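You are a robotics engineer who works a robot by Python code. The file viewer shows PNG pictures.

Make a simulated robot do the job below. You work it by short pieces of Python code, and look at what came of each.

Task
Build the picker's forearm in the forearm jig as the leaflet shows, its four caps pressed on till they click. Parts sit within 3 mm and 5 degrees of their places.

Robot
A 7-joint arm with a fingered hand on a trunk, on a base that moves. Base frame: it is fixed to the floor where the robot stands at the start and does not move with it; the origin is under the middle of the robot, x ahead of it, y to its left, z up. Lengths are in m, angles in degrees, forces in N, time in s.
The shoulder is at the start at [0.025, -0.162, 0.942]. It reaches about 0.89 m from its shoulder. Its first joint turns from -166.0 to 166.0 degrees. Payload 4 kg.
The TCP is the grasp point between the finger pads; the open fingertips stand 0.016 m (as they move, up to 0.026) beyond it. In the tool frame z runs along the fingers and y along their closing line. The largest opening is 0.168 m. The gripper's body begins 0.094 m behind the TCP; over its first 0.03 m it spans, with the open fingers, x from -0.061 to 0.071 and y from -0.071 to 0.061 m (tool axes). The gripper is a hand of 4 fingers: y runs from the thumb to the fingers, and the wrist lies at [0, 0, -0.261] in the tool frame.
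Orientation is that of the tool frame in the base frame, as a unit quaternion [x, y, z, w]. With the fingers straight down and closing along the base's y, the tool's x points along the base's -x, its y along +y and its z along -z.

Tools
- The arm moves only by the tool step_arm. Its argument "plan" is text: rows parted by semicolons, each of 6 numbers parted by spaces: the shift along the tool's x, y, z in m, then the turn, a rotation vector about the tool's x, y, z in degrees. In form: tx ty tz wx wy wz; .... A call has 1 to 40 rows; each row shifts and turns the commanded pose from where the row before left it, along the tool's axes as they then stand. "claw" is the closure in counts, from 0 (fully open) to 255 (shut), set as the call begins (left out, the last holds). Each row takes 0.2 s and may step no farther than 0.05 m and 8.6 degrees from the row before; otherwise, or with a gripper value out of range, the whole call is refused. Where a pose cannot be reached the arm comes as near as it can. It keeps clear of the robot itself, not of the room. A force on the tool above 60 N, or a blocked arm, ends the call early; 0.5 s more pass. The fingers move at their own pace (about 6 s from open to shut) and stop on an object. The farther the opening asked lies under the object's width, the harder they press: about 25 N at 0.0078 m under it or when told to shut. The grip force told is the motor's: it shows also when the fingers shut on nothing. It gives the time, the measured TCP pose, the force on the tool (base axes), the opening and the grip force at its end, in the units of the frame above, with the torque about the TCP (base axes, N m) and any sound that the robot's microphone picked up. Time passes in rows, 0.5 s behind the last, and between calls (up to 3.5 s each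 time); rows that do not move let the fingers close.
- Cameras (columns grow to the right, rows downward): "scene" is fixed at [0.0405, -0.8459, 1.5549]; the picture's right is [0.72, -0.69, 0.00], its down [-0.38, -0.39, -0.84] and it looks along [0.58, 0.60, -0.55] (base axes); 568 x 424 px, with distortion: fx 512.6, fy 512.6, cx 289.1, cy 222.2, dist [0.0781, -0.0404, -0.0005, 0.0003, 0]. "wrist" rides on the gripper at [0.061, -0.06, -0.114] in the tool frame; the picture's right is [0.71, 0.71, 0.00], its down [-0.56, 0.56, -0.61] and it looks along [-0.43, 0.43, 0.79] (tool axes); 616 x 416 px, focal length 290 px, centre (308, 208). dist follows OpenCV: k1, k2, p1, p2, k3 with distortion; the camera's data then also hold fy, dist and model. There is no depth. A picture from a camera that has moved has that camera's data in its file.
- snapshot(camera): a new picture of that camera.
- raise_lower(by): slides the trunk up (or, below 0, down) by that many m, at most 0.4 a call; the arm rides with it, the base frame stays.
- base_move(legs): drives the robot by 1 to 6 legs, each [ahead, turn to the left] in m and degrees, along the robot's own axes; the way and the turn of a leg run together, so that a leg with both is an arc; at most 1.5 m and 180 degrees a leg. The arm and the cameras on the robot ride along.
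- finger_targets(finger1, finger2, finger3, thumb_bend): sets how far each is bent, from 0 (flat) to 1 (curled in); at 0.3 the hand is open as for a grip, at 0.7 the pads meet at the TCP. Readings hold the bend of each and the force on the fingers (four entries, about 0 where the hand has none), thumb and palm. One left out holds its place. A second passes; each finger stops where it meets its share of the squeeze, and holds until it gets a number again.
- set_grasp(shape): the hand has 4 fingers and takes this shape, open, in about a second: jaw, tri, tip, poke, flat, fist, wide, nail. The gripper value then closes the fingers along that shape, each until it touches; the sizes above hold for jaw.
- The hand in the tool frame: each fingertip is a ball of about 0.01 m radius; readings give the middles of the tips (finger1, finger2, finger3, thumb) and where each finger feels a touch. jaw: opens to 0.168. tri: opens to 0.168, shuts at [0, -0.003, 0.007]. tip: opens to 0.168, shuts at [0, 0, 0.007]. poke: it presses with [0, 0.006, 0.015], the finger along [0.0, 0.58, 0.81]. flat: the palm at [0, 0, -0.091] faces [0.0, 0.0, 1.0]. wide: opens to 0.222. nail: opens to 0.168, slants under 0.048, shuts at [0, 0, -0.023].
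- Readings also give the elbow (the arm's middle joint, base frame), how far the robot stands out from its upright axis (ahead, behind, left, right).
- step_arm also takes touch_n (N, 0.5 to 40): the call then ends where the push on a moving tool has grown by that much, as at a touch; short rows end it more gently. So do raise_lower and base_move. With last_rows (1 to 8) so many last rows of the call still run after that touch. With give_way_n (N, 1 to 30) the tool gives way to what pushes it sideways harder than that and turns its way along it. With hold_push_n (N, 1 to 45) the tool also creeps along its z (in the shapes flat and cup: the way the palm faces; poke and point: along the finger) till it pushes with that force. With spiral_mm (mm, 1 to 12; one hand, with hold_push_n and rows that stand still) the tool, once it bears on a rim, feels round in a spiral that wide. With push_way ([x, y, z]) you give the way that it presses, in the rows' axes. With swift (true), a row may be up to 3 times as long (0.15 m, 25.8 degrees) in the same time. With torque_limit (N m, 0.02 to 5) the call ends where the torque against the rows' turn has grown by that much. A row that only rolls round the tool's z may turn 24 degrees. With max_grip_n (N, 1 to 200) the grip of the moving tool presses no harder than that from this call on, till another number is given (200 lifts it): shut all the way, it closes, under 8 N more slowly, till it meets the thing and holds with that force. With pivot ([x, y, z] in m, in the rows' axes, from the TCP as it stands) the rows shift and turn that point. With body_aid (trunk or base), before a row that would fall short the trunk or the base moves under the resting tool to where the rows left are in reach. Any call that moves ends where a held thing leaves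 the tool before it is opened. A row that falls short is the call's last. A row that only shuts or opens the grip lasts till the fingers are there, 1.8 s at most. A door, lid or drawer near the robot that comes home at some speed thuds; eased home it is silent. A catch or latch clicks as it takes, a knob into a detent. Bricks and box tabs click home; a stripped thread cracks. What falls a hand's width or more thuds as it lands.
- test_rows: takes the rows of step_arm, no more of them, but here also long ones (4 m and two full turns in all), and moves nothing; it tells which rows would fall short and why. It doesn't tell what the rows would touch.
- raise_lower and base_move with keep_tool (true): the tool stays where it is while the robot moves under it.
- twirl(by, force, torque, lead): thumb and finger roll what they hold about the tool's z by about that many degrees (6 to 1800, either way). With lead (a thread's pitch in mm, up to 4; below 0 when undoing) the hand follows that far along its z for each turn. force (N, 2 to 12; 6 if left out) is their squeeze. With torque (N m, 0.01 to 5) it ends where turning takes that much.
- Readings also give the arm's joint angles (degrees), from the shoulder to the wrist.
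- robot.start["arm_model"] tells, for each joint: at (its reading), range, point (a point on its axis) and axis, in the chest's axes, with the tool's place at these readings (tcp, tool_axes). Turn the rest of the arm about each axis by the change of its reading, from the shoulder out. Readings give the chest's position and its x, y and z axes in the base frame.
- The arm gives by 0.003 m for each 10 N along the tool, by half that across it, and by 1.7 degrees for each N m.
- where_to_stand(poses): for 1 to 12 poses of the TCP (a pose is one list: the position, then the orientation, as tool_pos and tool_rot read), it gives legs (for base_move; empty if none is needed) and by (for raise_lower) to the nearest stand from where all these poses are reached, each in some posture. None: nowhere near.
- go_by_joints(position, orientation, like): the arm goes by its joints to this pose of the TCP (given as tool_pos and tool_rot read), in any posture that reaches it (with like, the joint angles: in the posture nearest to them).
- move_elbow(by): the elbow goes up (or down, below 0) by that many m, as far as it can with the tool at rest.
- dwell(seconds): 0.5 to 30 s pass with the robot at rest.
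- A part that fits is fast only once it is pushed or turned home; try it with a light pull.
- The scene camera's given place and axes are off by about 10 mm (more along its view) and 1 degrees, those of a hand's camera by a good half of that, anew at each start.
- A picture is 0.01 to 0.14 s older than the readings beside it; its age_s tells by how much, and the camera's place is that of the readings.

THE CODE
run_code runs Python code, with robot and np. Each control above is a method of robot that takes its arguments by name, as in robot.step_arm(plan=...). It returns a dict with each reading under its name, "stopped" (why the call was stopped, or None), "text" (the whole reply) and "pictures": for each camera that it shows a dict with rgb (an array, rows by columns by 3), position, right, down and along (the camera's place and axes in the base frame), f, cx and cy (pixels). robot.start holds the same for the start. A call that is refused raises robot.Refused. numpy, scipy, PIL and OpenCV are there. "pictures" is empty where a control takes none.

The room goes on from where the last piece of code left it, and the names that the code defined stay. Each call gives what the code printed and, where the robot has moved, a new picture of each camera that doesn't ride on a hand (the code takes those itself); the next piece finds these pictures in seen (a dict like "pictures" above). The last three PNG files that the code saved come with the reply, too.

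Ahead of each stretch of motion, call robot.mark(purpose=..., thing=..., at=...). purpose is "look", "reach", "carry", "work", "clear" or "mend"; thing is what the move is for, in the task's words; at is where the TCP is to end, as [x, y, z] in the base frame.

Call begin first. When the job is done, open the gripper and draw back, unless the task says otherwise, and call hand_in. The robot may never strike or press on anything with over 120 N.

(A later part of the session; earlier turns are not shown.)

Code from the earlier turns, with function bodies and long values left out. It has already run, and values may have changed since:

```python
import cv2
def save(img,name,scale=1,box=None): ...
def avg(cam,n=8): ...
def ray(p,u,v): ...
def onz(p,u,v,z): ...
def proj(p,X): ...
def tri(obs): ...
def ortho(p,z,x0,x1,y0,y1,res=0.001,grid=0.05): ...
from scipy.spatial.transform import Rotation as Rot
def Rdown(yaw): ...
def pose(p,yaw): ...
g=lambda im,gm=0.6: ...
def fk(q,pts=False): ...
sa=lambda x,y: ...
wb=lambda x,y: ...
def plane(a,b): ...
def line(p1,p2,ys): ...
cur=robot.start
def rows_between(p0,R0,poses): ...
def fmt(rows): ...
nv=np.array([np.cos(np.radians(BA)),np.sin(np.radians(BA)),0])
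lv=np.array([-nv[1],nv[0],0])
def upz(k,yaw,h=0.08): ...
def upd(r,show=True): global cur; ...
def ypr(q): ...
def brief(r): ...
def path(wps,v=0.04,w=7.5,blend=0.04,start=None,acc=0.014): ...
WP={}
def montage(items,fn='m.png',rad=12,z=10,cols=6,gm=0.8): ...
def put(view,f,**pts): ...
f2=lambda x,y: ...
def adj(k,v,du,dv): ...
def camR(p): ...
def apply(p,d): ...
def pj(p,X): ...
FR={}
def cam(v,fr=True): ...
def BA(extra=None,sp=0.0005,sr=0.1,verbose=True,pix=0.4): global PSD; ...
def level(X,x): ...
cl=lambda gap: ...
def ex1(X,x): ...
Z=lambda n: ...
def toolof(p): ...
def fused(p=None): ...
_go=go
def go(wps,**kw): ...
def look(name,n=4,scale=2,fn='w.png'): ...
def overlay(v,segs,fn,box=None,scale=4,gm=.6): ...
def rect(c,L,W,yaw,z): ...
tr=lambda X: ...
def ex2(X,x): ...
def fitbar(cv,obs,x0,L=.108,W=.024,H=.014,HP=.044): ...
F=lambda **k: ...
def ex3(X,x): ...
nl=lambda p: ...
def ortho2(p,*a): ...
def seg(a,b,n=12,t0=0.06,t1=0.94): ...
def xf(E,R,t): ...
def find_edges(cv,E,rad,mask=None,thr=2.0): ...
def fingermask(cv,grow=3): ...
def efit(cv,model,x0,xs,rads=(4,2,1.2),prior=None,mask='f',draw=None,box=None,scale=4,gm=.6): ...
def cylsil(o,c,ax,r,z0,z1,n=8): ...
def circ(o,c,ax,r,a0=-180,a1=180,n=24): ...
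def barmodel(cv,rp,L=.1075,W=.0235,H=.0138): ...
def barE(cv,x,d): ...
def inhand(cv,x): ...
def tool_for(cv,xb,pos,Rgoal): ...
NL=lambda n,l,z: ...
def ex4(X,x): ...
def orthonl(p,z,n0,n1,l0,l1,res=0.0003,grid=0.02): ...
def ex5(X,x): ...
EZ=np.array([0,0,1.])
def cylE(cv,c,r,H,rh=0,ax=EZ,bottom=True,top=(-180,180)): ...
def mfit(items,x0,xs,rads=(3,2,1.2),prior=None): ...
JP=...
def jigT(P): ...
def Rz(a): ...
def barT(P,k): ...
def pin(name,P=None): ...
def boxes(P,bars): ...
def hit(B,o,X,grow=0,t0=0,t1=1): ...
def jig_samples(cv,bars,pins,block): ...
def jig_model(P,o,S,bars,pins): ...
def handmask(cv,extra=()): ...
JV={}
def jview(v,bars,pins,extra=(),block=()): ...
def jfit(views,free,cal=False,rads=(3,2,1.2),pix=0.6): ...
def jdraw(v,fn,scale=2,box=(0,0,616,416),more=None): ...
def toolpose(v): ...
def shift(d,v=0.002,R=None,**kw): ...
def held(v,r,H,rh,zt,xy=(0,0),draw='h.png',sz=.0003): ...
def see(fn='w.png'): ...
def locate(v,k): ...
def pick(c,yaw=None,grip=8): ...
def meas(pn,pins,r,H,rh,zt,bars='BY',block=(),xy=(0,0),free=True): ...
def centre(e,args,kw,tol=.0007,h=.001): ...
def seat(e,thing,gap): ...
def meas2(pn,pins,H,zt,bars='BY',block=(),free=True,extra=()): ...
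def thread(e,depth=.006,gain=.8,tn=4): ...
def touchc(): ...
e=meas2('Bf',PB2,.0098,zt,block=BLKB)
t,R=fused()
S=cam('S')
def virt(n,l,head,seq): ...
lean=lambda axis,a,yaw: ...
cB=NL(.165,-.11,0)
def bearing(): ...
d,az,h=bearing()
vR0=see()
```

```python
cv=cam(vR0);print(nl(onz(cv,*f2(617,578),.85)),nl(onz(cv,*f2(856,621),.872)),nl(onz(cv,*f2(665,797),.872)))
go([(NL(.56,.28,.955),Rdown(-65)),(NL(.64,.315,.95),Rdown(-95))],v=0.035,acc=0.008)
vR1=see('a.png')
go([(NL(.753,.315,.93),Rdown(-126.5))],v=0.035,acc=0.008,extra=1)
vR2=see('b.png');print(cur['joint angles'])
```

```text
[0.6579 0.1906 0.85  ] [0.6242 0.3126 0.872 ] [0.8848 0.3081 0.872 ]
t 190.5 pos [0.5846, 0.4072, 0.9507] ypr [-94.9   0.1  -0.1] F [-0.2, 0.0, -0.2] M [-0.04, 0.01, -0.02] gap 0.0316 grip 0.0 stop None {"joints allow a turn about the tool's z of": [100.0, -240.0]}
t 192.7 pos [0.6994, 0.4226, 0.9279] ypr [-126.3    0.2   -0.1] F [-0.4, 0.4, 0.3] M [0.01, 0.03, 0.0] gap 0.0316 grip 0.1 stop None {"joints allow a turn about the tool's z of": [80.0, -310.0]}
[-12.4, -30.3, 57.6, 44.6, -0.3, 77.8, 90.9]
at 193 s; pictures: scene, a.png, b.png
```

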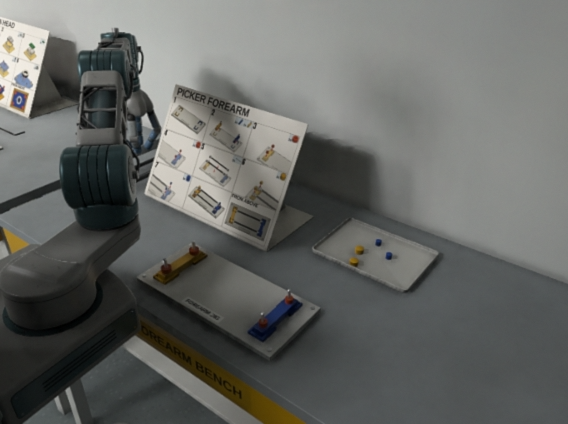

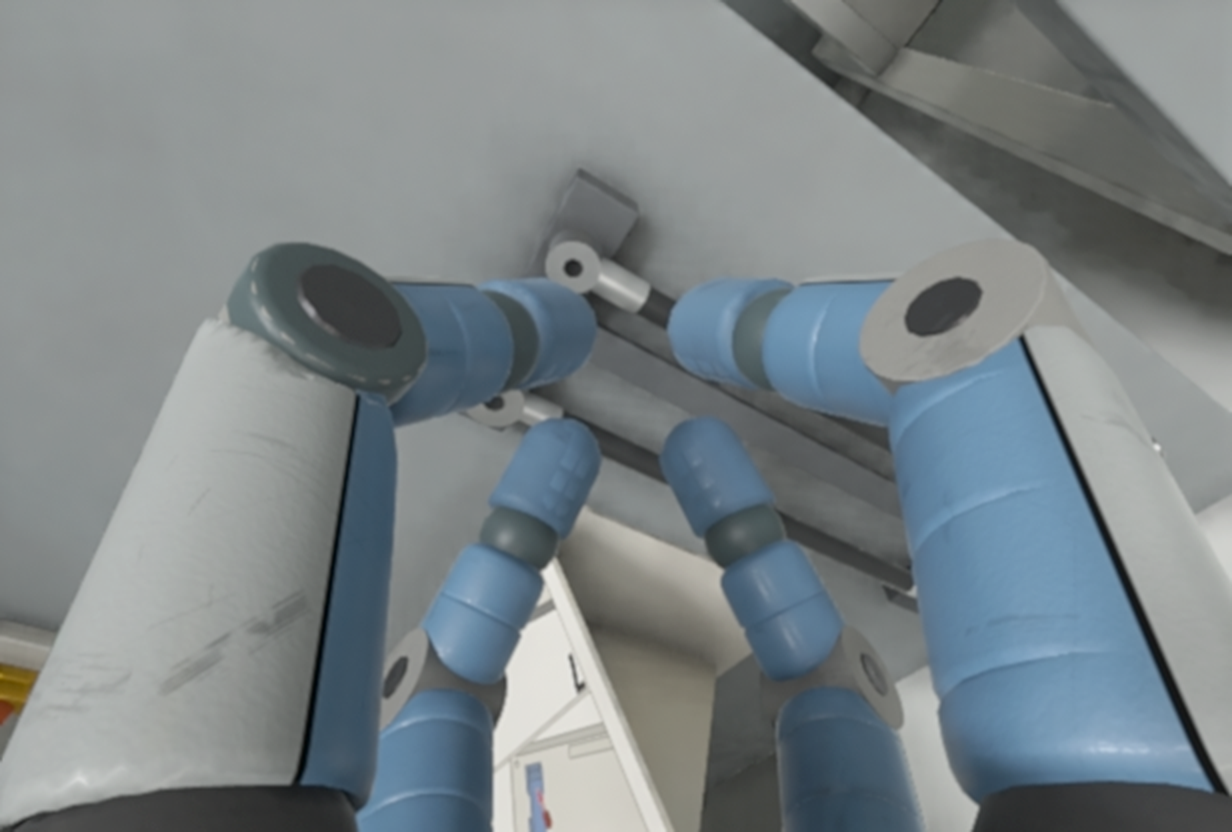

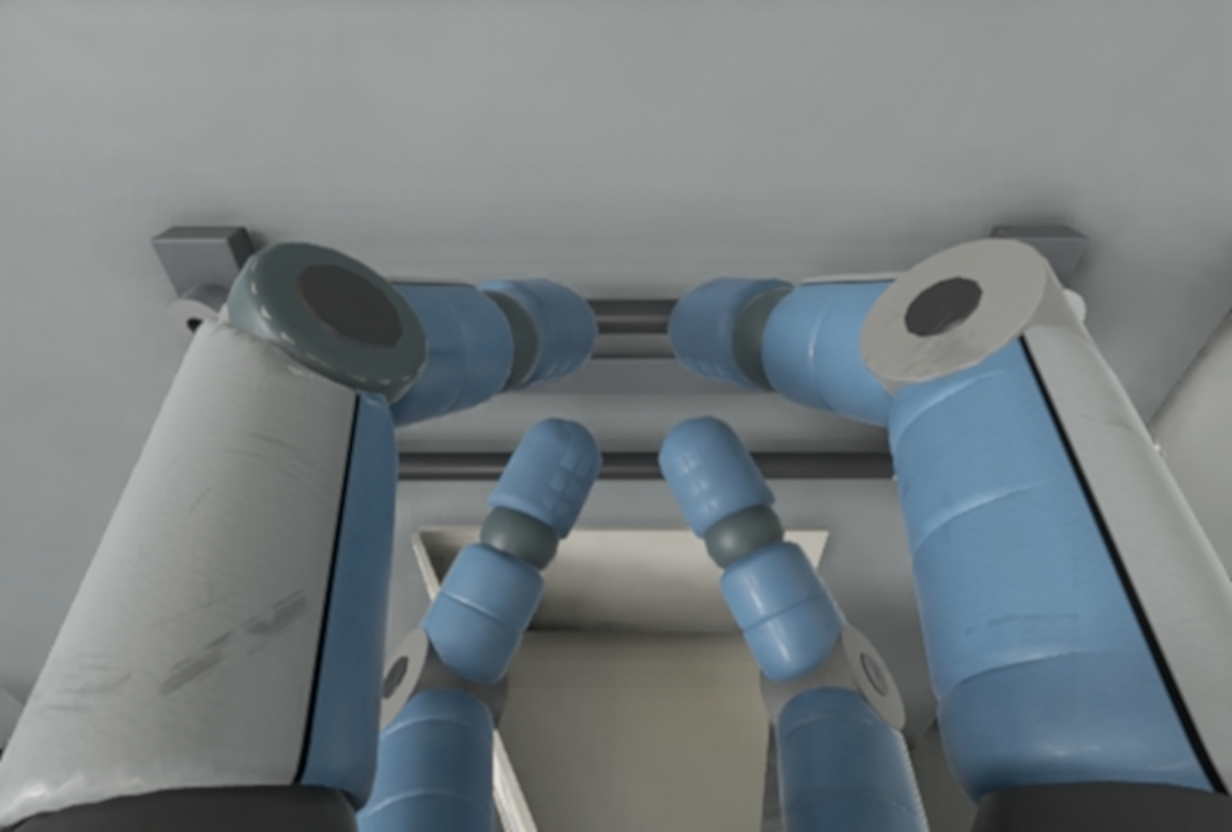

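```python
h=lambda v,x,y:(cam(v),*f2(x,y))
S_=lambda x,y:(cam('S'),70+x/10-.5,120+y/10-.5)
for nm,o in dict(e2n=[h(vR0,856,621),h(vR1,573,268),h(vR2,193,323),S_(338,591)],e1n=[h(vR1,494,403),S_(493,661)],lf=[h(vR0,617,578),h(vR2,413,528)],rk=[h(vR1,580,168),h(vR2,168,227),h(vR0,886,579)],rkt=[h(vR1,578,178),h(vR2,151,239),h(vR0,892,593)]).items():
    X,r=tri(o);print(nm,nl(X),np.array(r)*1e3)
def tube(cv,x,n0,n1): return cylsil(cv['position'],NL(.754,x[0],x[1]),nv+x[3]*lv,x[2],n0-.754,n1-.754,40)
def mfit2(items,x0,xs,rads=(4,2,1.2),prior=None):
    global fingermask
    fm=fingermask;mks={id(cv):handmask(cv) for cv,_ in items};fingermask=lambda cv,g_=0:mks[id(cv)]
    try: return mfit(items,x0,xs,rads,prior)
    finally: fingermask=fm
for l in(.3115,.2505):
    print(mfit2([(cam(v),lambda cv,x:tube(cv,x,.66,.85)) for v in(vR0,vR1,vR2)],[l,.867,.006,0],[.001,.001,.001,.01]))
cv=cam(vR2);print('strut',nl(onz(cv,*f2(630,352),.85)),nl(onz(cv,*f2(630,359),.855)),nl(onz(cv,*f2(630,392),.855)),'leaf',nl(onz(cv,*f2(831,531),.853)),nl(onz(cv,*f2(630,527),.85)))
print('rack',nl(onz(cv,*f2(168,227),.85)),nl(onz(cv,*f2(245,227),.85)),nl(onz(cv,*f2(993,226),.85)),nl(onz(cv,*f2(1070,226),.85)))
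save(g(WP[vR1]['rgb'],.8),'a.png',9,(225,110,345,225))
save(g(WP[vR0]['rgb'],.7),'b.png',6,(285,260,455,416))
```

```text
e2n [0.6213 0.3093 0.874 ] [0.5903 1.0089 0.4988 0.7669]
e1n [0.6216 0.2449 0.8744] [0.567 0.567]
lf [0.6566 0.1901 0.8511] [0.042 0.042]
rk [0.6105 0.3309 0.8508] [0.1944 0.175  0.1282]
rkt [0.6106 0.3304 0.8599] [0.3821 0.0908 0.3064]
(array([ 0.3122,  0.8641,  0.005 , -0.001 ]), (47, 46, 0.16))
(array([ 0.2474,  0.8673,  0.0074, -0.0006]), (97, 93, 0.22))
strut [0.756  0.2843 0.85  ] [0.7559 0.2844 0.855 ] [0.7561 0.2699 0.855 ] leaf [0.8499 0.1896 0.853 ] [0.7572 0.1892 0.85  ]
rack [0.6097 0.3306 0.85  ] [0.6339 0.3305 0.85  ] [0.8701 0.3304 0.85  ] [0.8944 0.3304 0.85  ]
at 193 s; pictures: a.png, b.png
```

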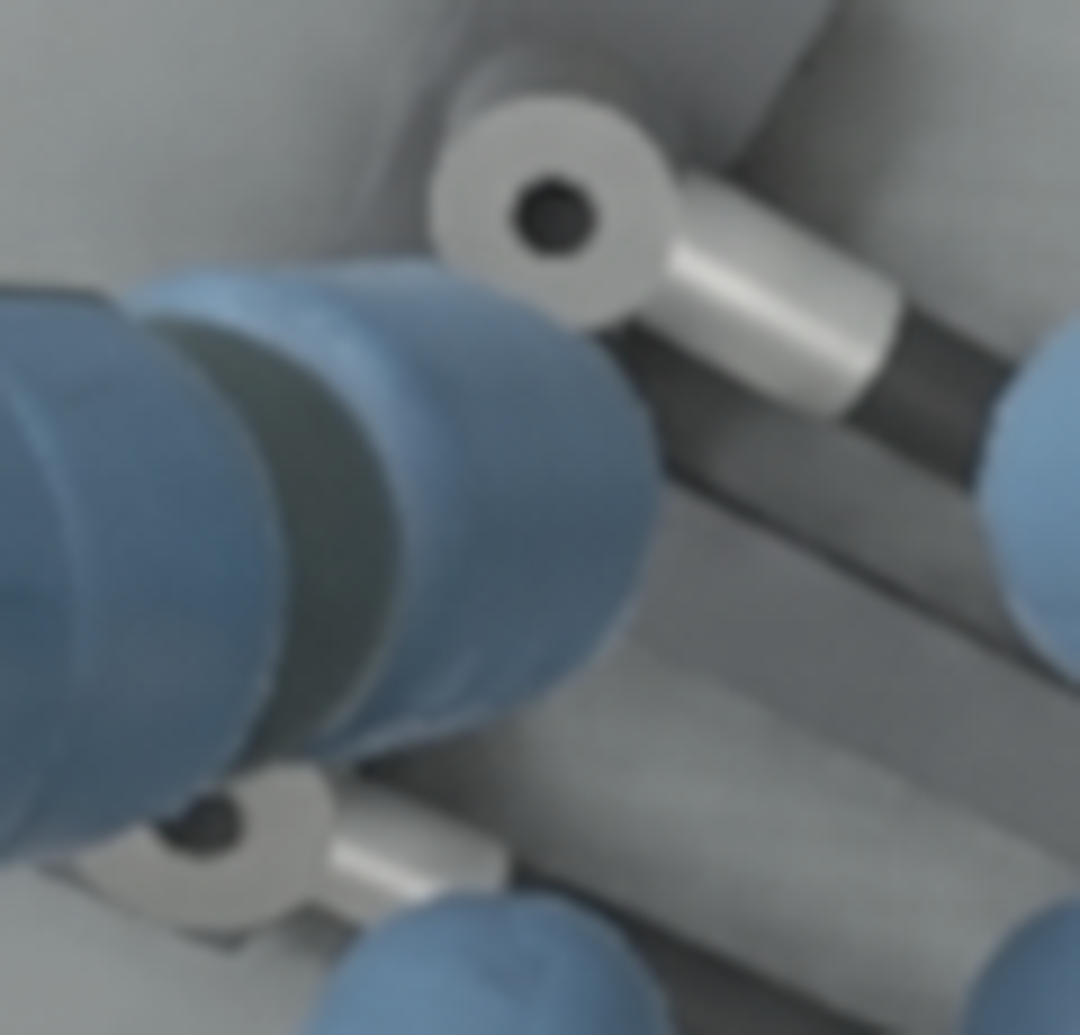

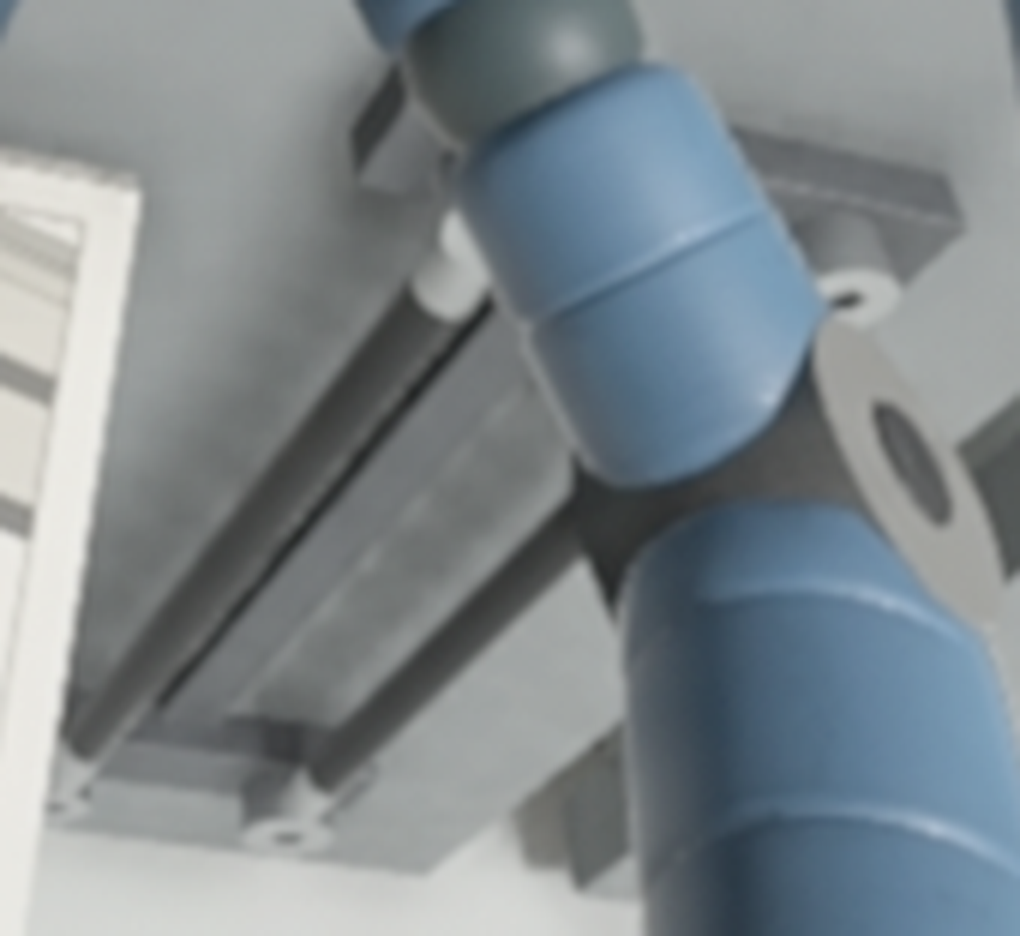

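```python
YR=-126.6
go([(NL(.754,.3093,.90),Rdown(YR)),(NL(.754,.3093,.8725),Rdown(YR))],v=0.005,blend=.01,touch_n=4)
vR3=see('a.png');print(nl(WP[vR3]['tp']))
```

```text
t 195.5 pos [0.7008, 0.4167, 0.8734] ypr [-126.9    0.1    0.2] F [0.2, -0.4, -0.4] M [0.01, -0.02, 0.02] gap 0.0316 grip 0.1 stop None {"joints allow a turn about the tool's z of": [80.0, -260.0]}
[0.7543 0.3091 0.8738]
at 196 s; pictures: scene, a.png
```

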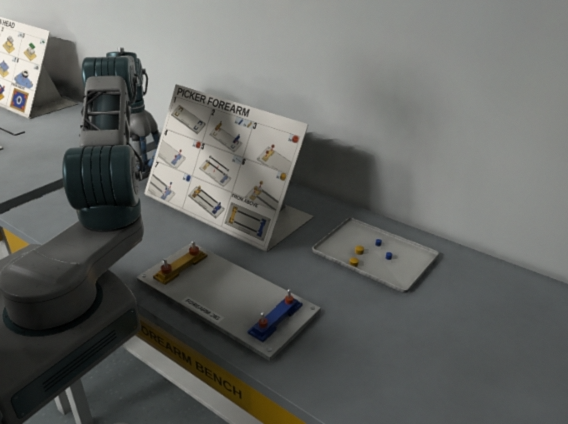

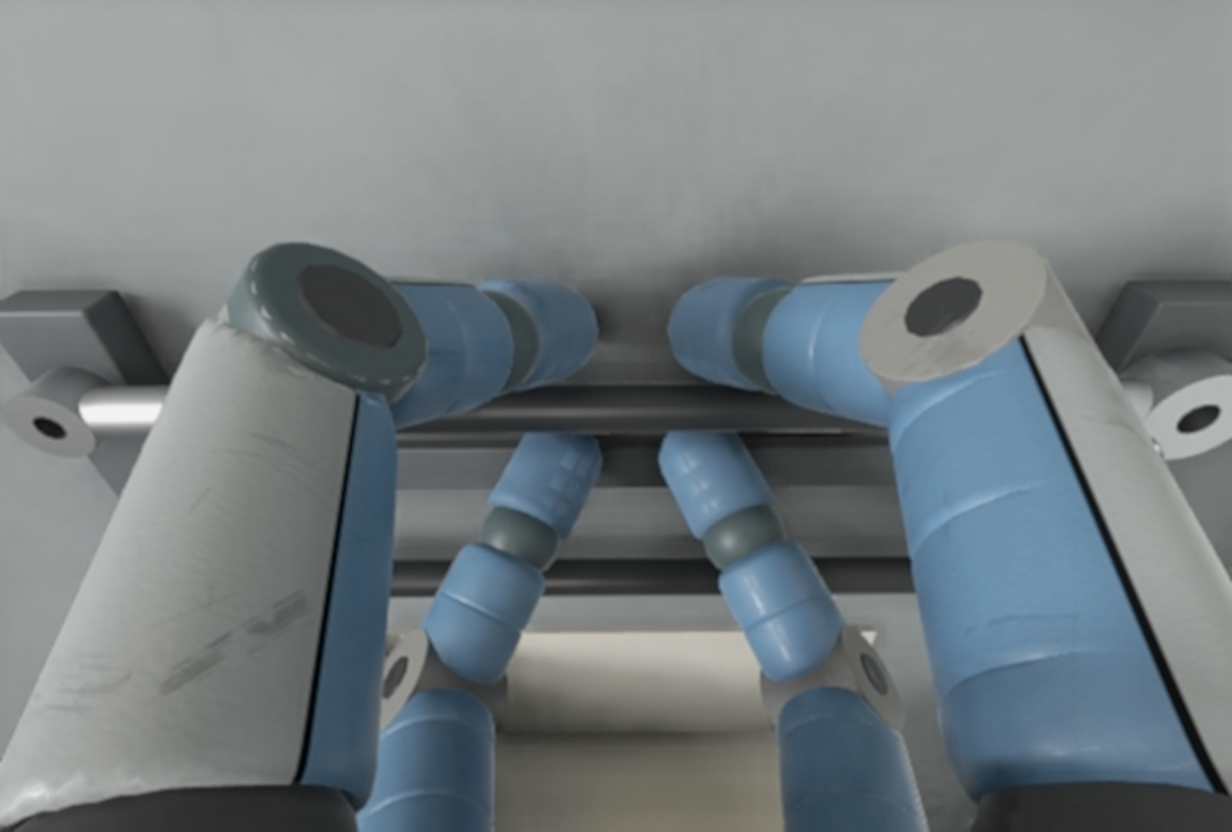

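```python
RD=dict(L=.13,rs=.009,rb=.011,hs=.0031,hb=.0041,H=.007,rt=.006)
def rodT(x): return Rot.from_euler('ZYX',x[3:6],degrees=True),np.array(x[:3])   # local +x points to the big eye
def rodE(cv,x,D=None):
    D=D or RD;R,t=rodT(x);o=cv['position'];ax=R.apply([0,0,1.]);ex=R.apply([1.,0,0]);E=[]
    for s,r,rh in((-1,D['rs'],D['hs']),(1,D['rb'],D['hb'])):
        c=t+ex*s*D['L'];E+=[circ(o,c+ax*D['H'],ax,r,-125,125,24),circ(o,c+ax*D['H'],ax,rh,n=28)]
    E.append(cylsil(o,t,ex,D['rt'],-.095,.095,40))
    return np.vstack(E)
ks=list(RD)
x,i=mfit2([(cam(v),lambda cv,x:rodE(cv,np.r_[x[:4],0,0],dict(zip(ks,x[4:])))) for v in(vR0,vR1,vR2,vR3)],np.r_[NL(.752,.3093,.867),8.4,[RD[k] for k in ks]],[.001]*3+[1]+[.001]*7)
print(nl(x[:3]),x[3],dict(zip(ks,np.round(x[4:],4))),i);xr=np.r_[x[:4],0,0];RD.update(zip(ks,x[4:]))
shift([0,0,-.0006],claw=255,max_grip_n=12,extra=3)
print(cur['finger forces'],cur['fingertips']);vR4=see()
cv=cam(vR4);print(efit(cv,lambda x:rodE(cv,x),xr,[.001]*3+[1]*3,mask=handmask(cv),rads=(6,3,2,1.2),draw='a.png',box=(0,130,616,260),scale=3))
```

```text
[0.7533 0.3082 0.8677] 8.54045355530589 {'L': np.float64(0.1312), 'rs': np.float64(0.0091), 'rb': np.float64(0.0116), 'hs': np.float64(0.003), 'hb': np.float64(0.0042), 'H': np.float64(0.0061), 'rt': np.float64(0.0051)} (186, 178, 0.26)
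t 197.3 pos [0.6998, 0.4171, 0.8728] ypr [-126.9    0.2    0.1] F [0.3, -0.4, 0.8] M [0.01, 0.02, 0.0] gap 0.0212 grip 12.2 stop None {'mean force': [0.18, -0.07, -0.23], 'touch': [[0.0127, 0.0052, 0.0052], [0.0042, 0.0121, 0.0052], [-0.0125, -0.0051, 0.0041], [-0.0051, -0.0139, 0.0034]], "joints allow a turn about the tool's z of": [80.0, -260.0]}
[10.3, 10.3, 9.1, 0.1, 9.2, 0.0] [[0.0184, -0.0002, 0.0054], [0.0002, 0.0172, 0.0052], [-0.0169, -0.0003, 0.0043], [-0.0005, -0.0183, 0.0044]]
(array([0.6987, 0.4162, 0.8679, 8.2787, 0.6184, 0.8023]), {'n': 69, 'inl': 67, 'rms': 0.12, 'sd': array([0.0006, 0.0001, 0.    , 0.1686, 0.2039, 0.5672])})
at 197 s; pictures: scene, w.png, a.png
```

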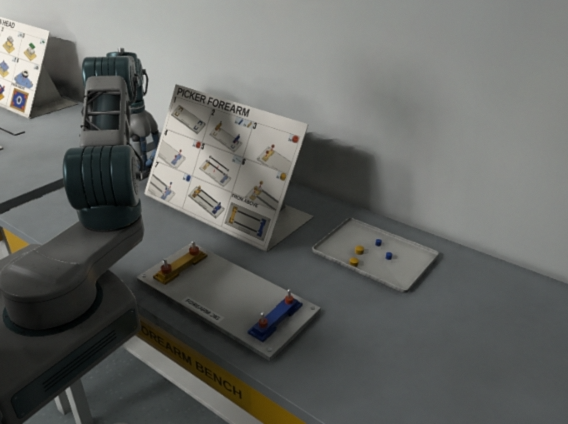

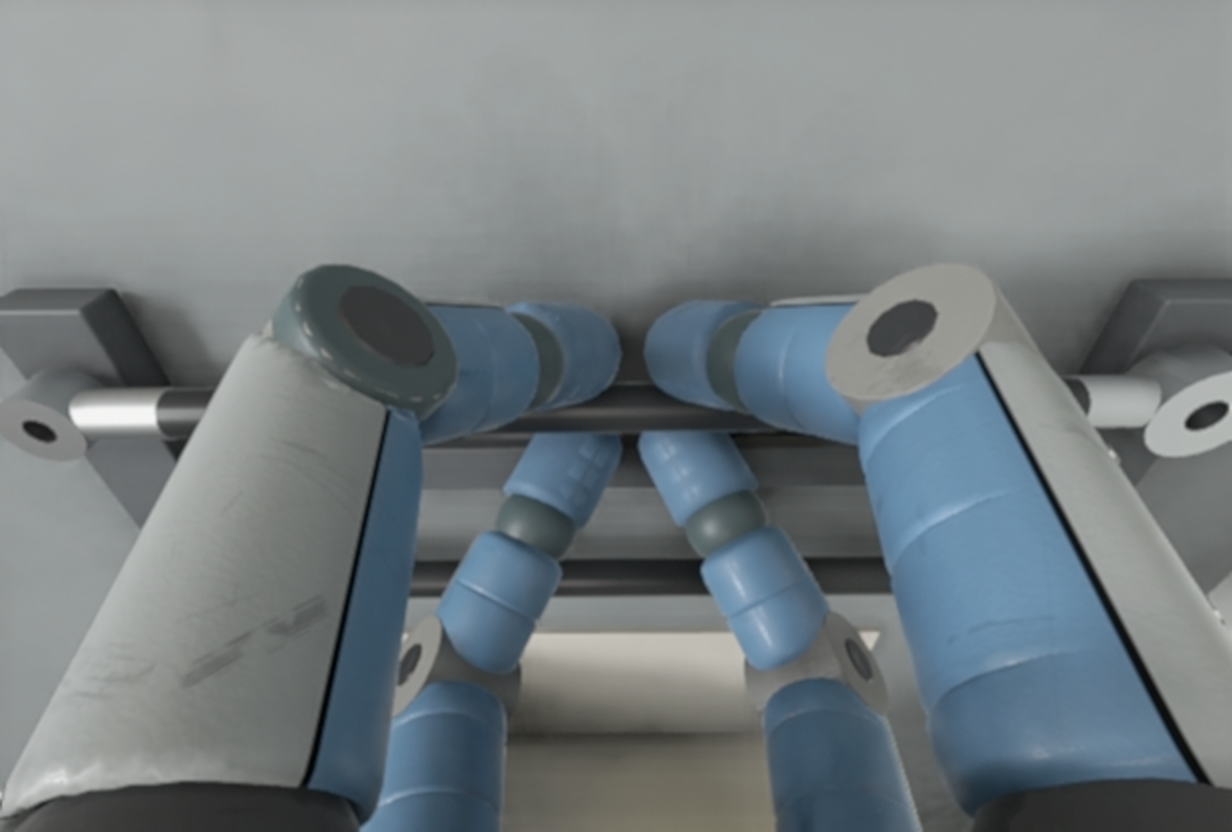

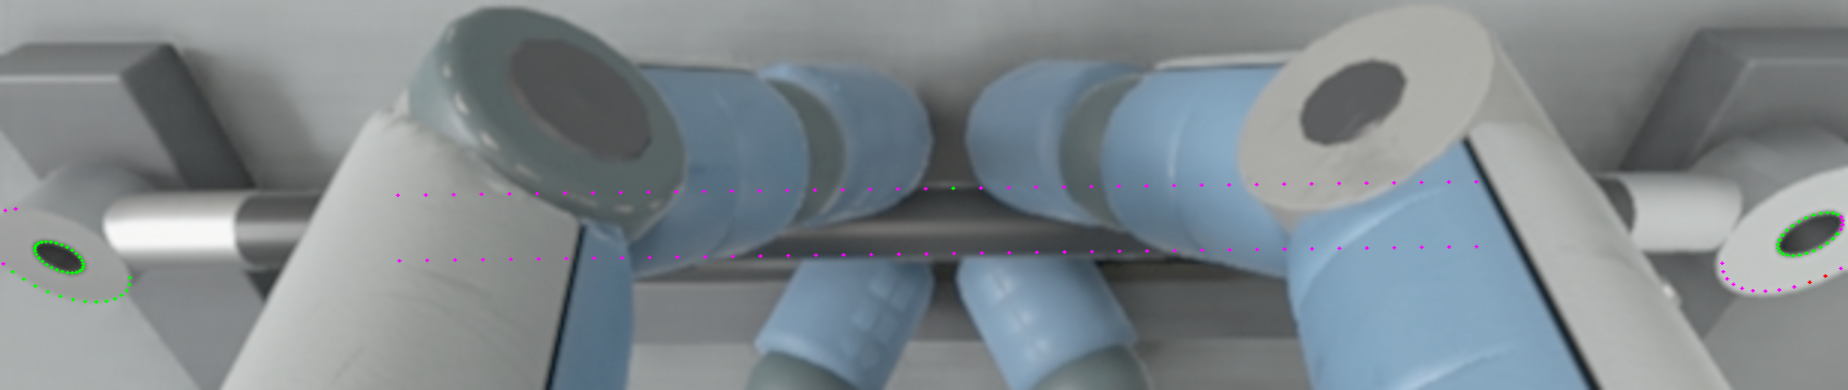

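```python
RD.update(L=.13,rl=.0053,H=.0065,rb=.012)
def rodE(cv,x,D=None):
    D=D or RD;R,t=rodT(x);o=cv['position'];ax=R.apply([0,0,1.]);ex=R.apply([1.,0,0]);E=[]
    for s,r,rh in((-1,D['rs'],D['hs']),(1,D['rb'],D['hb'])):
        c=t+ex*s*D['L'];E+=[circ(o,c+ax*D['H'],ax,r,-125,125,24),circ(o,c+ax*D['H'],ax,rh,n=28)]
        sg=np.sign(np.cross(ax,c-o)@(ex*s))
        E+=[circ(o,c-ax*D['H'],ax,r,sg*95,sg*175,10),cylsil(o,c,ax,r,-D['H'],D['H'],8)[:8] if sg>0 else cylsil(o,c,ax,r,-D['H'],D['H'],8)[8:]]
        E+=[cylsil(o,c,-ex*s,D['rl'],r+.003,.025,10)]
    E.append(cylsil(o,t,ex,D['rt'],-.108,.108,90))
    return np.vstack(E)
def handmask2(cv,extra=()):
    m=fingermask(cv,2).astype(np.uint8);r=np.mean(np.abs([cv['tips'][0][0],cv['tips'][3][1]]))
    A=np.array([[0,400],[120,165],[138,160],[140,142],[165,128],[195,135],[215,147],[290,147],[308,170],[302,196],[270,207],[217,224],[212,416],[0,416]])
    B=np.array([[0,370],[95,158],[110,152],[115,130],[145,117],[175,122],[200,137],[275,135],[300,160],[292,186],[255,198],[202,216],[198,416],[0,416]])
    u=np.clip((r-.0183)/(.025-.0183),0,1.3);Pl=A+(B-A)*u;Pr=Pl.copy();Pr[:,0]=np.where(Pl[:,0]<1,640,634-Pl[:,0]+(300-Pl[:,0])*.04)
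    for poly in[Pl,Pr,[[195,416],[195,320],[265,218],[312,218],[262,416]],[[435,416],[445,320],[368,218],[318,218],[372,416]],[[0,385],[616,385],[616,416],[0,416]]]+list(extra): cv2.fillPoly(m,[np.array(poly,np.int32)],1)
    return m>0
handmask1=handmask;handmask=handmask2
ks=[k for k in RD if k!='L']
x,i=mfit2([(cam(v),lambda cv,x:rodE(cv,np.r_[x[:4],0,0],dict(zip(ks,x[4:]),L=.13))) for v in(vR0,vR1,vR2,vR3)],np.r_[xr[:4]+[0,0,.0005,0],[RD[k] for k in ks]],[.001]*3+[1]+[.001]*len(ks),rads=(3,2,1.2))
print(nl(x[:3]),x[3],dict(zip(ks,np.round(x[4:],4).tolist())),i)
x,i=mfit2([(cam(v),lambda cv,x:rodE(cv,np.r_[x[:4],0,0],dict(zip(ks,x[4:]),L=.13))) for v in(vR3,)],x,[.001]*3+[1]+[.001]*len(ks),rads=(3,2,1.2))
print(nl(x[:3]),x[3],dict(zip(ks,np.round(x[4:],4).tolist())),i)
xr=np.r_[x[:4],0,0];RD.update(zip(ks,x[4:]))
def rodfit(v,x0,fn='a.png',rads=(6,4,2,1.2)):
    cv=cam(v);x,i=efit(cv,lambda x:rodE(cv,x),x0,[.001]*3+[1]*3,mask=handmask(cv),rads=rads,draw=fn,box=(0,130,616,260),scale=3)
    t,R=toolpose(v);print(v,nl(x[:3]),x[3:],i['inl'],i['n'],i['rms'],'in hand',R.inv().apply(x[:3]-t)*1e3);return x
rodfit(vR3,xr,'b.png');x4=rodfit(vR4,xr+np.r_[.0013*lv+[0,0,.0015],0,0,0])
```

```text
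[0.7522 0.308  0.8679] 8.4325106337065 {'rs': 0.009, 'rb': 0.0119, 'hs': 0.003, 'hb': 0.0041, 'H': 0.006, 'rt': 0.0052, 'rl': 0.0059} (379, 350, 0.33)
[0.7523 0.3079 0.868 ] 8.380867607167174 {'rs': 0.009, 'rb': 0.0122, 'hs': 0.0031, 'hb': 0.0041, 'H': 0.0059, 'rt': 0.0055, 'rl': 0.0059} (155, 143, 0.27)
a45 [0.7523 0.3079 0.868 ] [ 8.3896 -0.0066 -0.127 ] 142 153 0.2 in hand [-2.2287 -0.589   5.7947]
a46 [0.7521 0.309  0.869 ] [8.3949 0.4669 0.5911] 133 142 0.22 in hand [-0.7984 -1.1244  4.1448]
at 197 s; pictures: b.png, a.png
```

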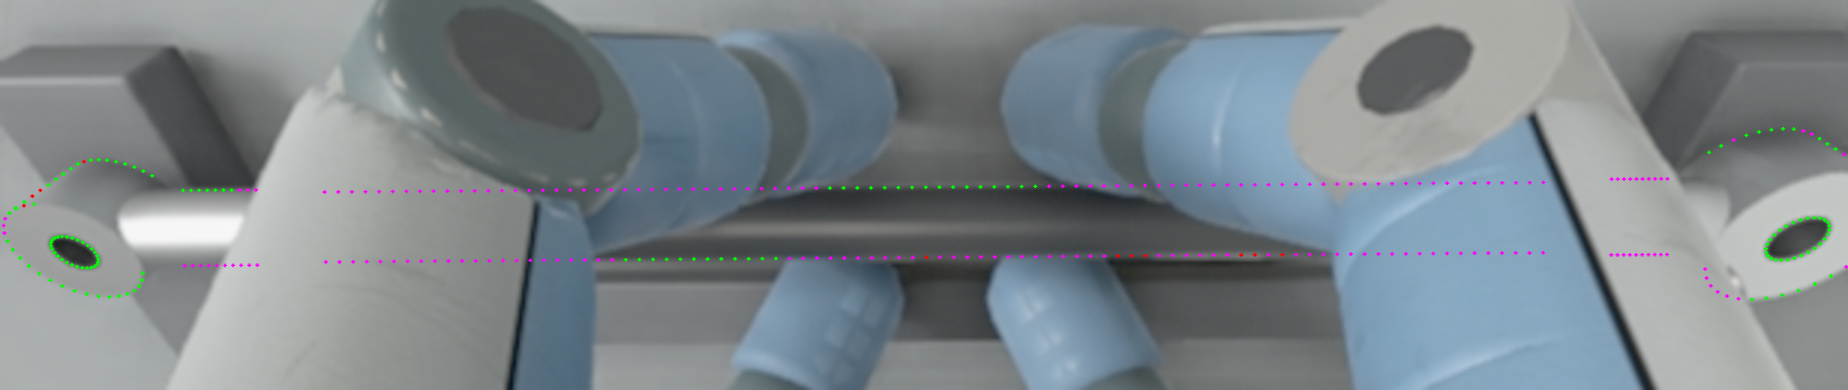

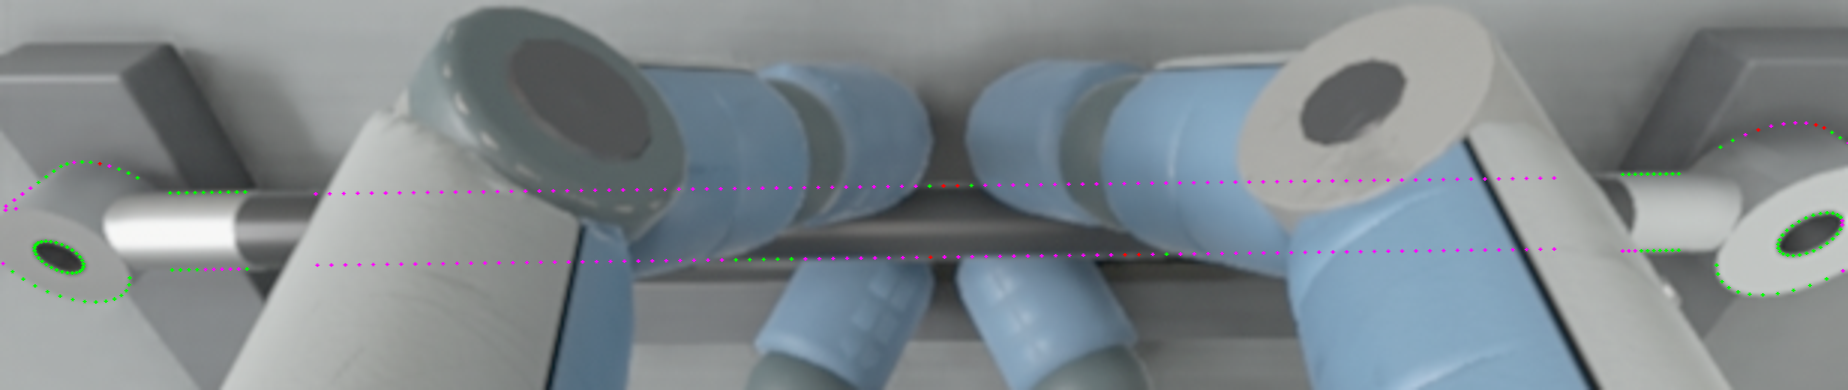

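```python
def rod_goal(row,h):
    a,b=pin('B'+row),pin('Y'+row);d=b-a;return (a+b)/2+[0,0,RD['H']+h],Rot.from_euler('z',np.arctan2(d[1],d[0])),np.linalg.norm(d)
def tool_for2(v,x,pos,Rg):
    t,R=toolpose(v);Rb,tb=rodT(x);D=Rg*Rb.inv();return np.array(pos)+D.apply(t-tb),D*R
def carried(v0,x0,v):
    t0,R0=toolpose(v0);t1,R1=toolpose(v);Rb,tb=rodT(x0);D=R1*R0.inv();return np.r_[t1+D.apply(tb-t0),(D*Rb).as_euler('ZYX',degrees=True)]
BLKA=[(pin(k)-EZ*.025,.014 if k[0]=='Y' else .011) for k in('Yn','Yf','Bn','Bf')];PA={k:.018 for k in('Yn','Yf','Bn','Bf')}
pos,Rg,d=rod_goal('f',.006);print(d);tg,Rt=tool_for2(vR4,x4,pos,Rg);print(tg,ypr(Rt.as_quat()))
robot.mark(purpose='carry',thing='rod',at=[tg[0],tg[1],0.898])
t,R=fused()
go([([t[0],t[1],.925],R),(NL(.61,.29,.95),Rdown(-100)),(NL(.52,.08,.955),Rdown(-45)),([tg[0],tg[1],.955],Rt),(tg,Rt)],v=0.035,w=6,acc=0.006,blend=.04,extra=1)
v=see();print(cur['finger forces'],cur['joint angles'])
jview(v,'BY',PA,[[[0,165],[616,165],[616,235],[0,235]]],BLKA);jfit([v],[]);jdraw(v,'w.png');x5=rodfit(v,carried(vR4,x4,v))
```

```text
0.26075312385396365
[ 0.5619 -0.1757  0.9239] [-36.782    0.0025   0.7318]
t 204.1 pos [0.5627, -0.1748, 0.9268] ypr [-36.7  -0.2   0.4] F [0.0, 0.1, 0.2] M [0.0, 0.01, -0.03] gap 0.0216 grip 12.2 stop None {'touch': [[0.0125, 0.0045, 0.0053], [0.0046, 0.0116, 0.0041], [-0.0135, -0.005, 0.0035], [-0.0046, -0.013, 0.0042]], "joints allow a turn about the tool's z of": [220.0, -130.0]}
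[10.3, 10.2, 8.7, 0.0, 8.7, 0.0] [77.9, -77.2, -0.6, 136.2, -0.3, 44.1, -42.2]
a47 91 77 [ 0.2   0.6  -0.29 -0.02  0.03 -0.01]
a47 [ 0.5301 -0.257   0.9237] [98.3663  0.7982 -0.0876] 167 168 0.22 in hand [-0.5483 -0.8493  4.1278]
at 204 s; pictures: scene, w.png, a.png
```

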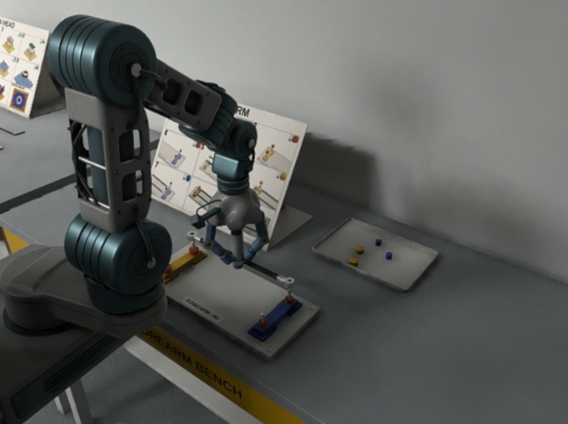

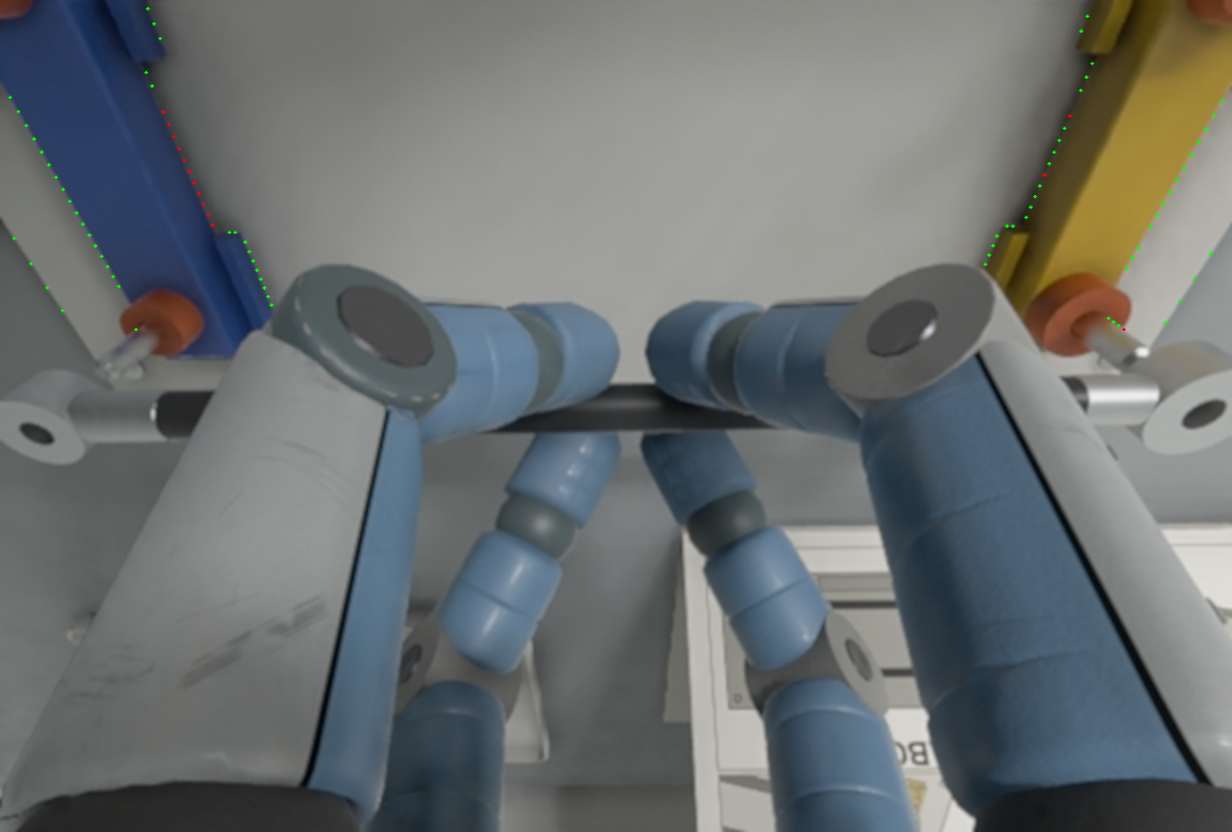

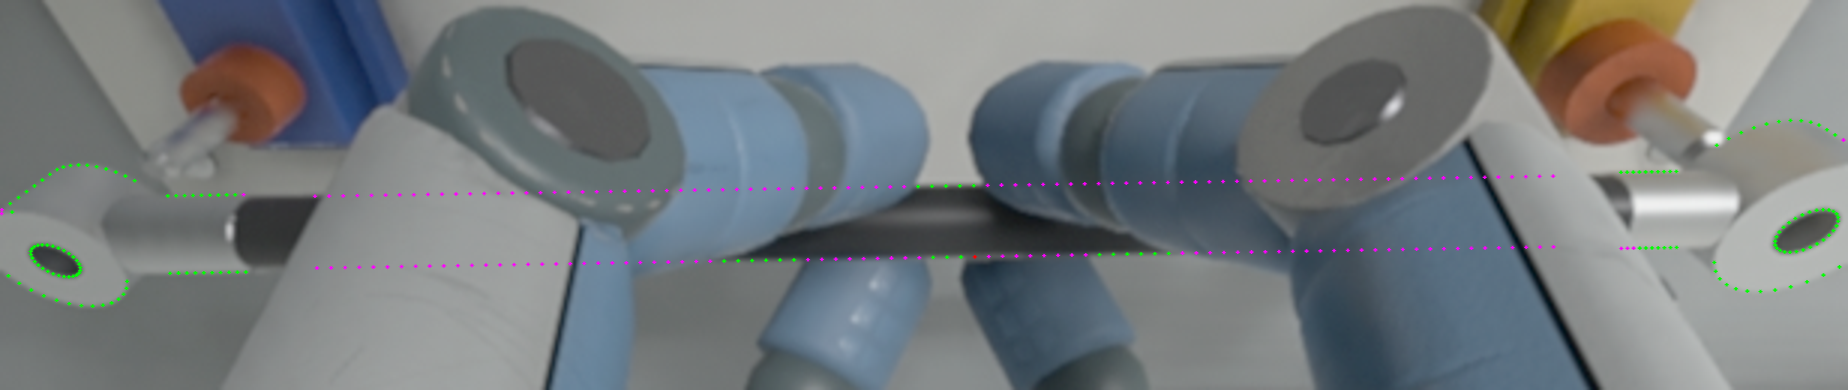

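```python
def spacer_xy(v,k,mask):
    cv=cam(v);r=.0109 if k[0]=='Y' else .0079;z=JP['z']+.016;rp=JP['r'+k[0]]+.0001
    x,i=efit(cv,lambda x:np.vstack([cylE(cv,[x[0],x[1],z],r,.0098),cylsil(cv['position'],np.r_[x,z],EZ,rp,.012,.028,8)]),pin(k)[:2],[.001]*2,mask=mask,rads=(3,2,1.2));return np.r_[x,z+.030],(i['inl'],i['n'])
def rodmask(v,x):
    cv=cam(v);R,t=rodT(x);polys=[];a=np.linspace(0,2*np.pi,24)
    for s,r in((-1,RD['rs']),(1,RD['rb'])):
        P=np.vstack([np.stack([s*.13+(r+.001)*np.cos(a),(r+.001)*np.sin(a),0*a+z],1) for z in(-.007,.007)]);polys.append(cv2.convexHull(pj(cv,R.apply(P)+t).astype(np.int32))[:,0])
    P=np.vstack([np.stack([0*a+s*.125,.007*np.cos(a),.007*np.sin(a)],1) for s in(-1,1)]);polys.append(cv2.convexHull(pj(cv,R.apply(P)+t).astype(np.int32))[:,0])
    return polys
def rodmeas(v,x0,row,extra=()):
    x=rodfit(v,x0);pm=rodmask(v,x)+list(extra);FR.pop(v,None);x=rodfit(v,x,None,rads=(2,1.2));Rb,tb=rodT(x);t0,R0=toolpose(v)
    jview(v,'BY',PA,pm,BLKA);jfit([v],['Bn','Bl','By','Yn','Yl','Yy']);jdraw(v,'w.png')
    t1,R1=toolpose(v);D=R1*R0.inv();x=np.r_[t1+D.apply(tb-t0),(D*Rb).as_euler('ZYX',degrees=True)];Rb,tb=rodT(x);out={}
    for k,s in(('B'+row,-1),('Y'+row,1)):
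        p,i=spacer_xy(v,k,JV[v]['mask']);e=tb+Rb.apply([s*.13,0,-RD['H']]);print(k,'by spacer',nl(p-e)*1e3,i,'by bar',nl(pin(k)-e)*1e3);out[k[0]]=(p,e)
    return x,out
vP='a47';x5,o=rodmeas(vP,x5,'f')
```

```text
a47 [ 0.5301 -0.257   0.9237] [98.3663  0.7982 -0.0876] 167 168 0.22 in hand [-0.5483 -0.8493  4.1278]
a47 [ 0.5298 -0.2573  0.9231] [98.3431  0.8115 -0.0549] 167 168 0.22 in hand [-0.5549 -0.8482  4.1266]
a47 129 100 [ 0.23  0.53 -0.27 -0.02  0.03 -0.02]
Bf by spacer [ -0.2896  -1.6027 -11.7327] (57, 70) by bar [  0.0239  -1.5613 -11.8064]
Yf by spacer [-0.4473 -0.8282 -8.0914] (53, 56) by bar [-0.7907 -1.3231 -7.994 ]
at 204 s; pictures: a.png, w.png
```

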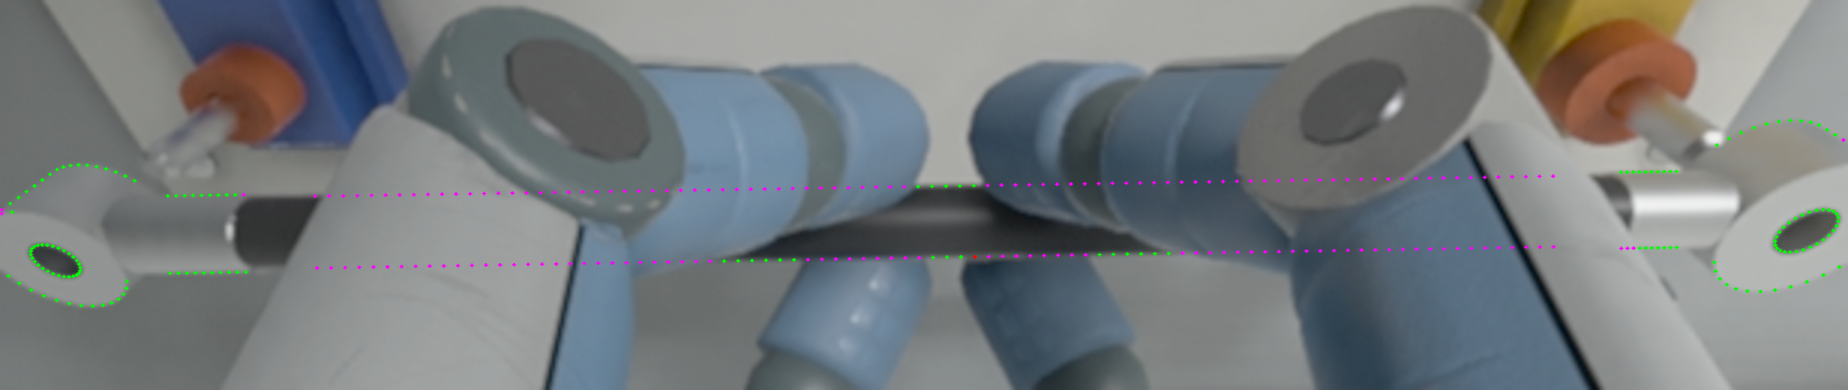

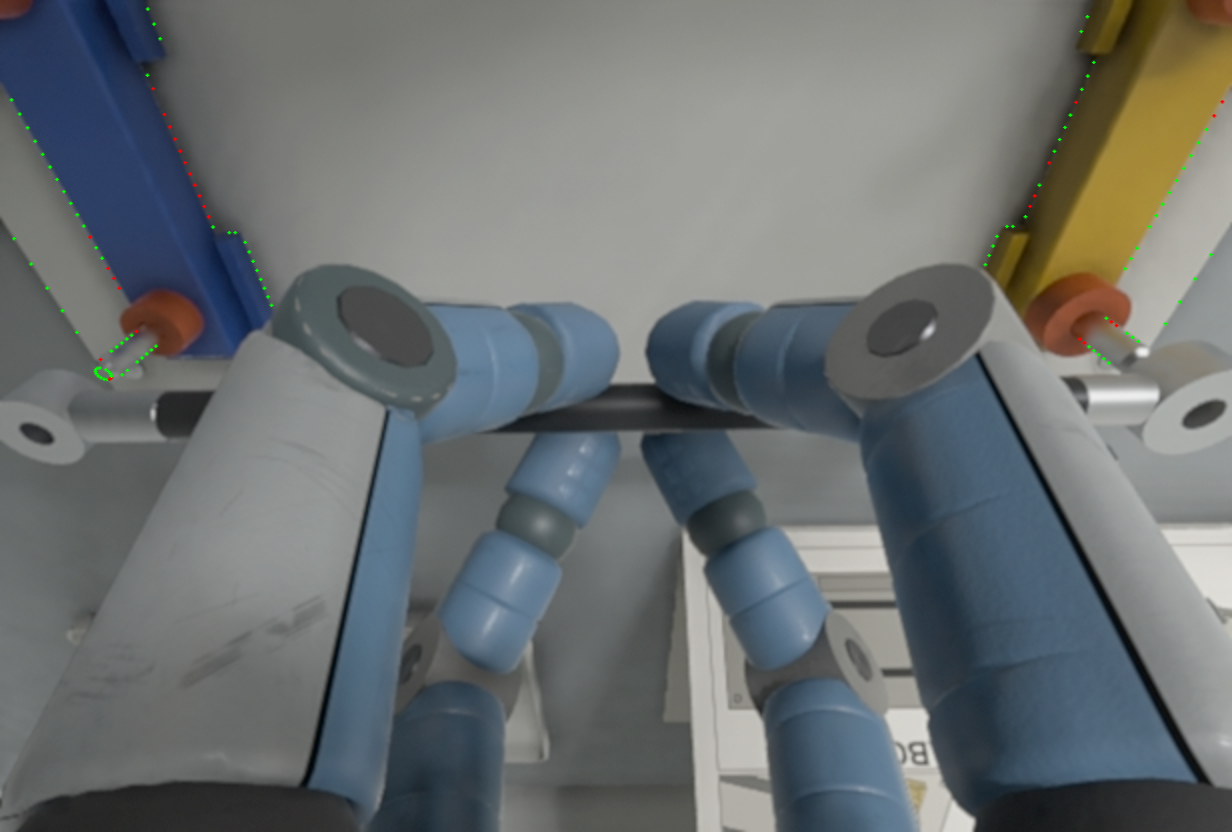

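```python
def rodmove(v,x,o,h,pitch=0.2,gain=1,**kw):
    a,b=o['B'][0],o['Y'][0];d=b-a;Rg=Rot.from_euler('ZYX',[np.degrees(np.arctan2(d[1],d[0])),pitch,x[5]*.3],degrees=True)
    tg,Rt=tool_for2(v,x,(a+b)/2+[0,0,RD['H']+h],Rg);t,R=toolpose(v);tg[:2]=t[:2]+gain*(tg[:2]-t[:2])
    return (t,R),tg,Rt
st,tg,Rt=rodmove(vP,x5,o,.002)
_go([(tg,Rt)],start=st,v=0.0015,w=.5,test=False,extra=1)
v=see(None);x6,o=rodmeas(v,carried(vP,x5,v),'f');vP=v
```

```text
t 205.5 pos [0.5618, -0.1759, 0.9174] ypr [-36.8   0.3   1.1] F [-0.5, 0.3, -0.4] M [0.0, 0.01, 0.01] gap 0.0216 grip 11.9 stop None {'touch': [[0.0131, 0.0046, 0.0055], [0.0047, 0.012, 0.0059], [-0.0126, -0.0048, 0.0035], [-0.0041, -0.0135, 0.0043]], "joints allow a turn about the tool's z of": [220.0, -130.0]}
a48 [ 0.5289 -0.2577  0.9141] [98.3192  0.0026 -0.1557] 158 163 0.21 in hand [-0.5329 -0.8332  4.1319]
a48 [ 0.5289 -0.2577  0.9141] [98.3192  0.0026 -0.1551] 157 162 0.21 in hand [-0.5328 -0.8333  4.1319]
a48 89 75 [-0.13  0.61 -0.59 -0.02 -0.02 -0.04]
Bf by spacer [ 0.7168 -0.8115 -1.374 ] (54, 59) by bar [ 0.7587  0.1034 -1.4477]
Yf by spacer [ 0.4984 -0.0268 -1.1765] (41, 45) by bar [-0.2863 -0.7422 -1.0791]
at 206 s; pictures: scene, a.png, w.png
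```

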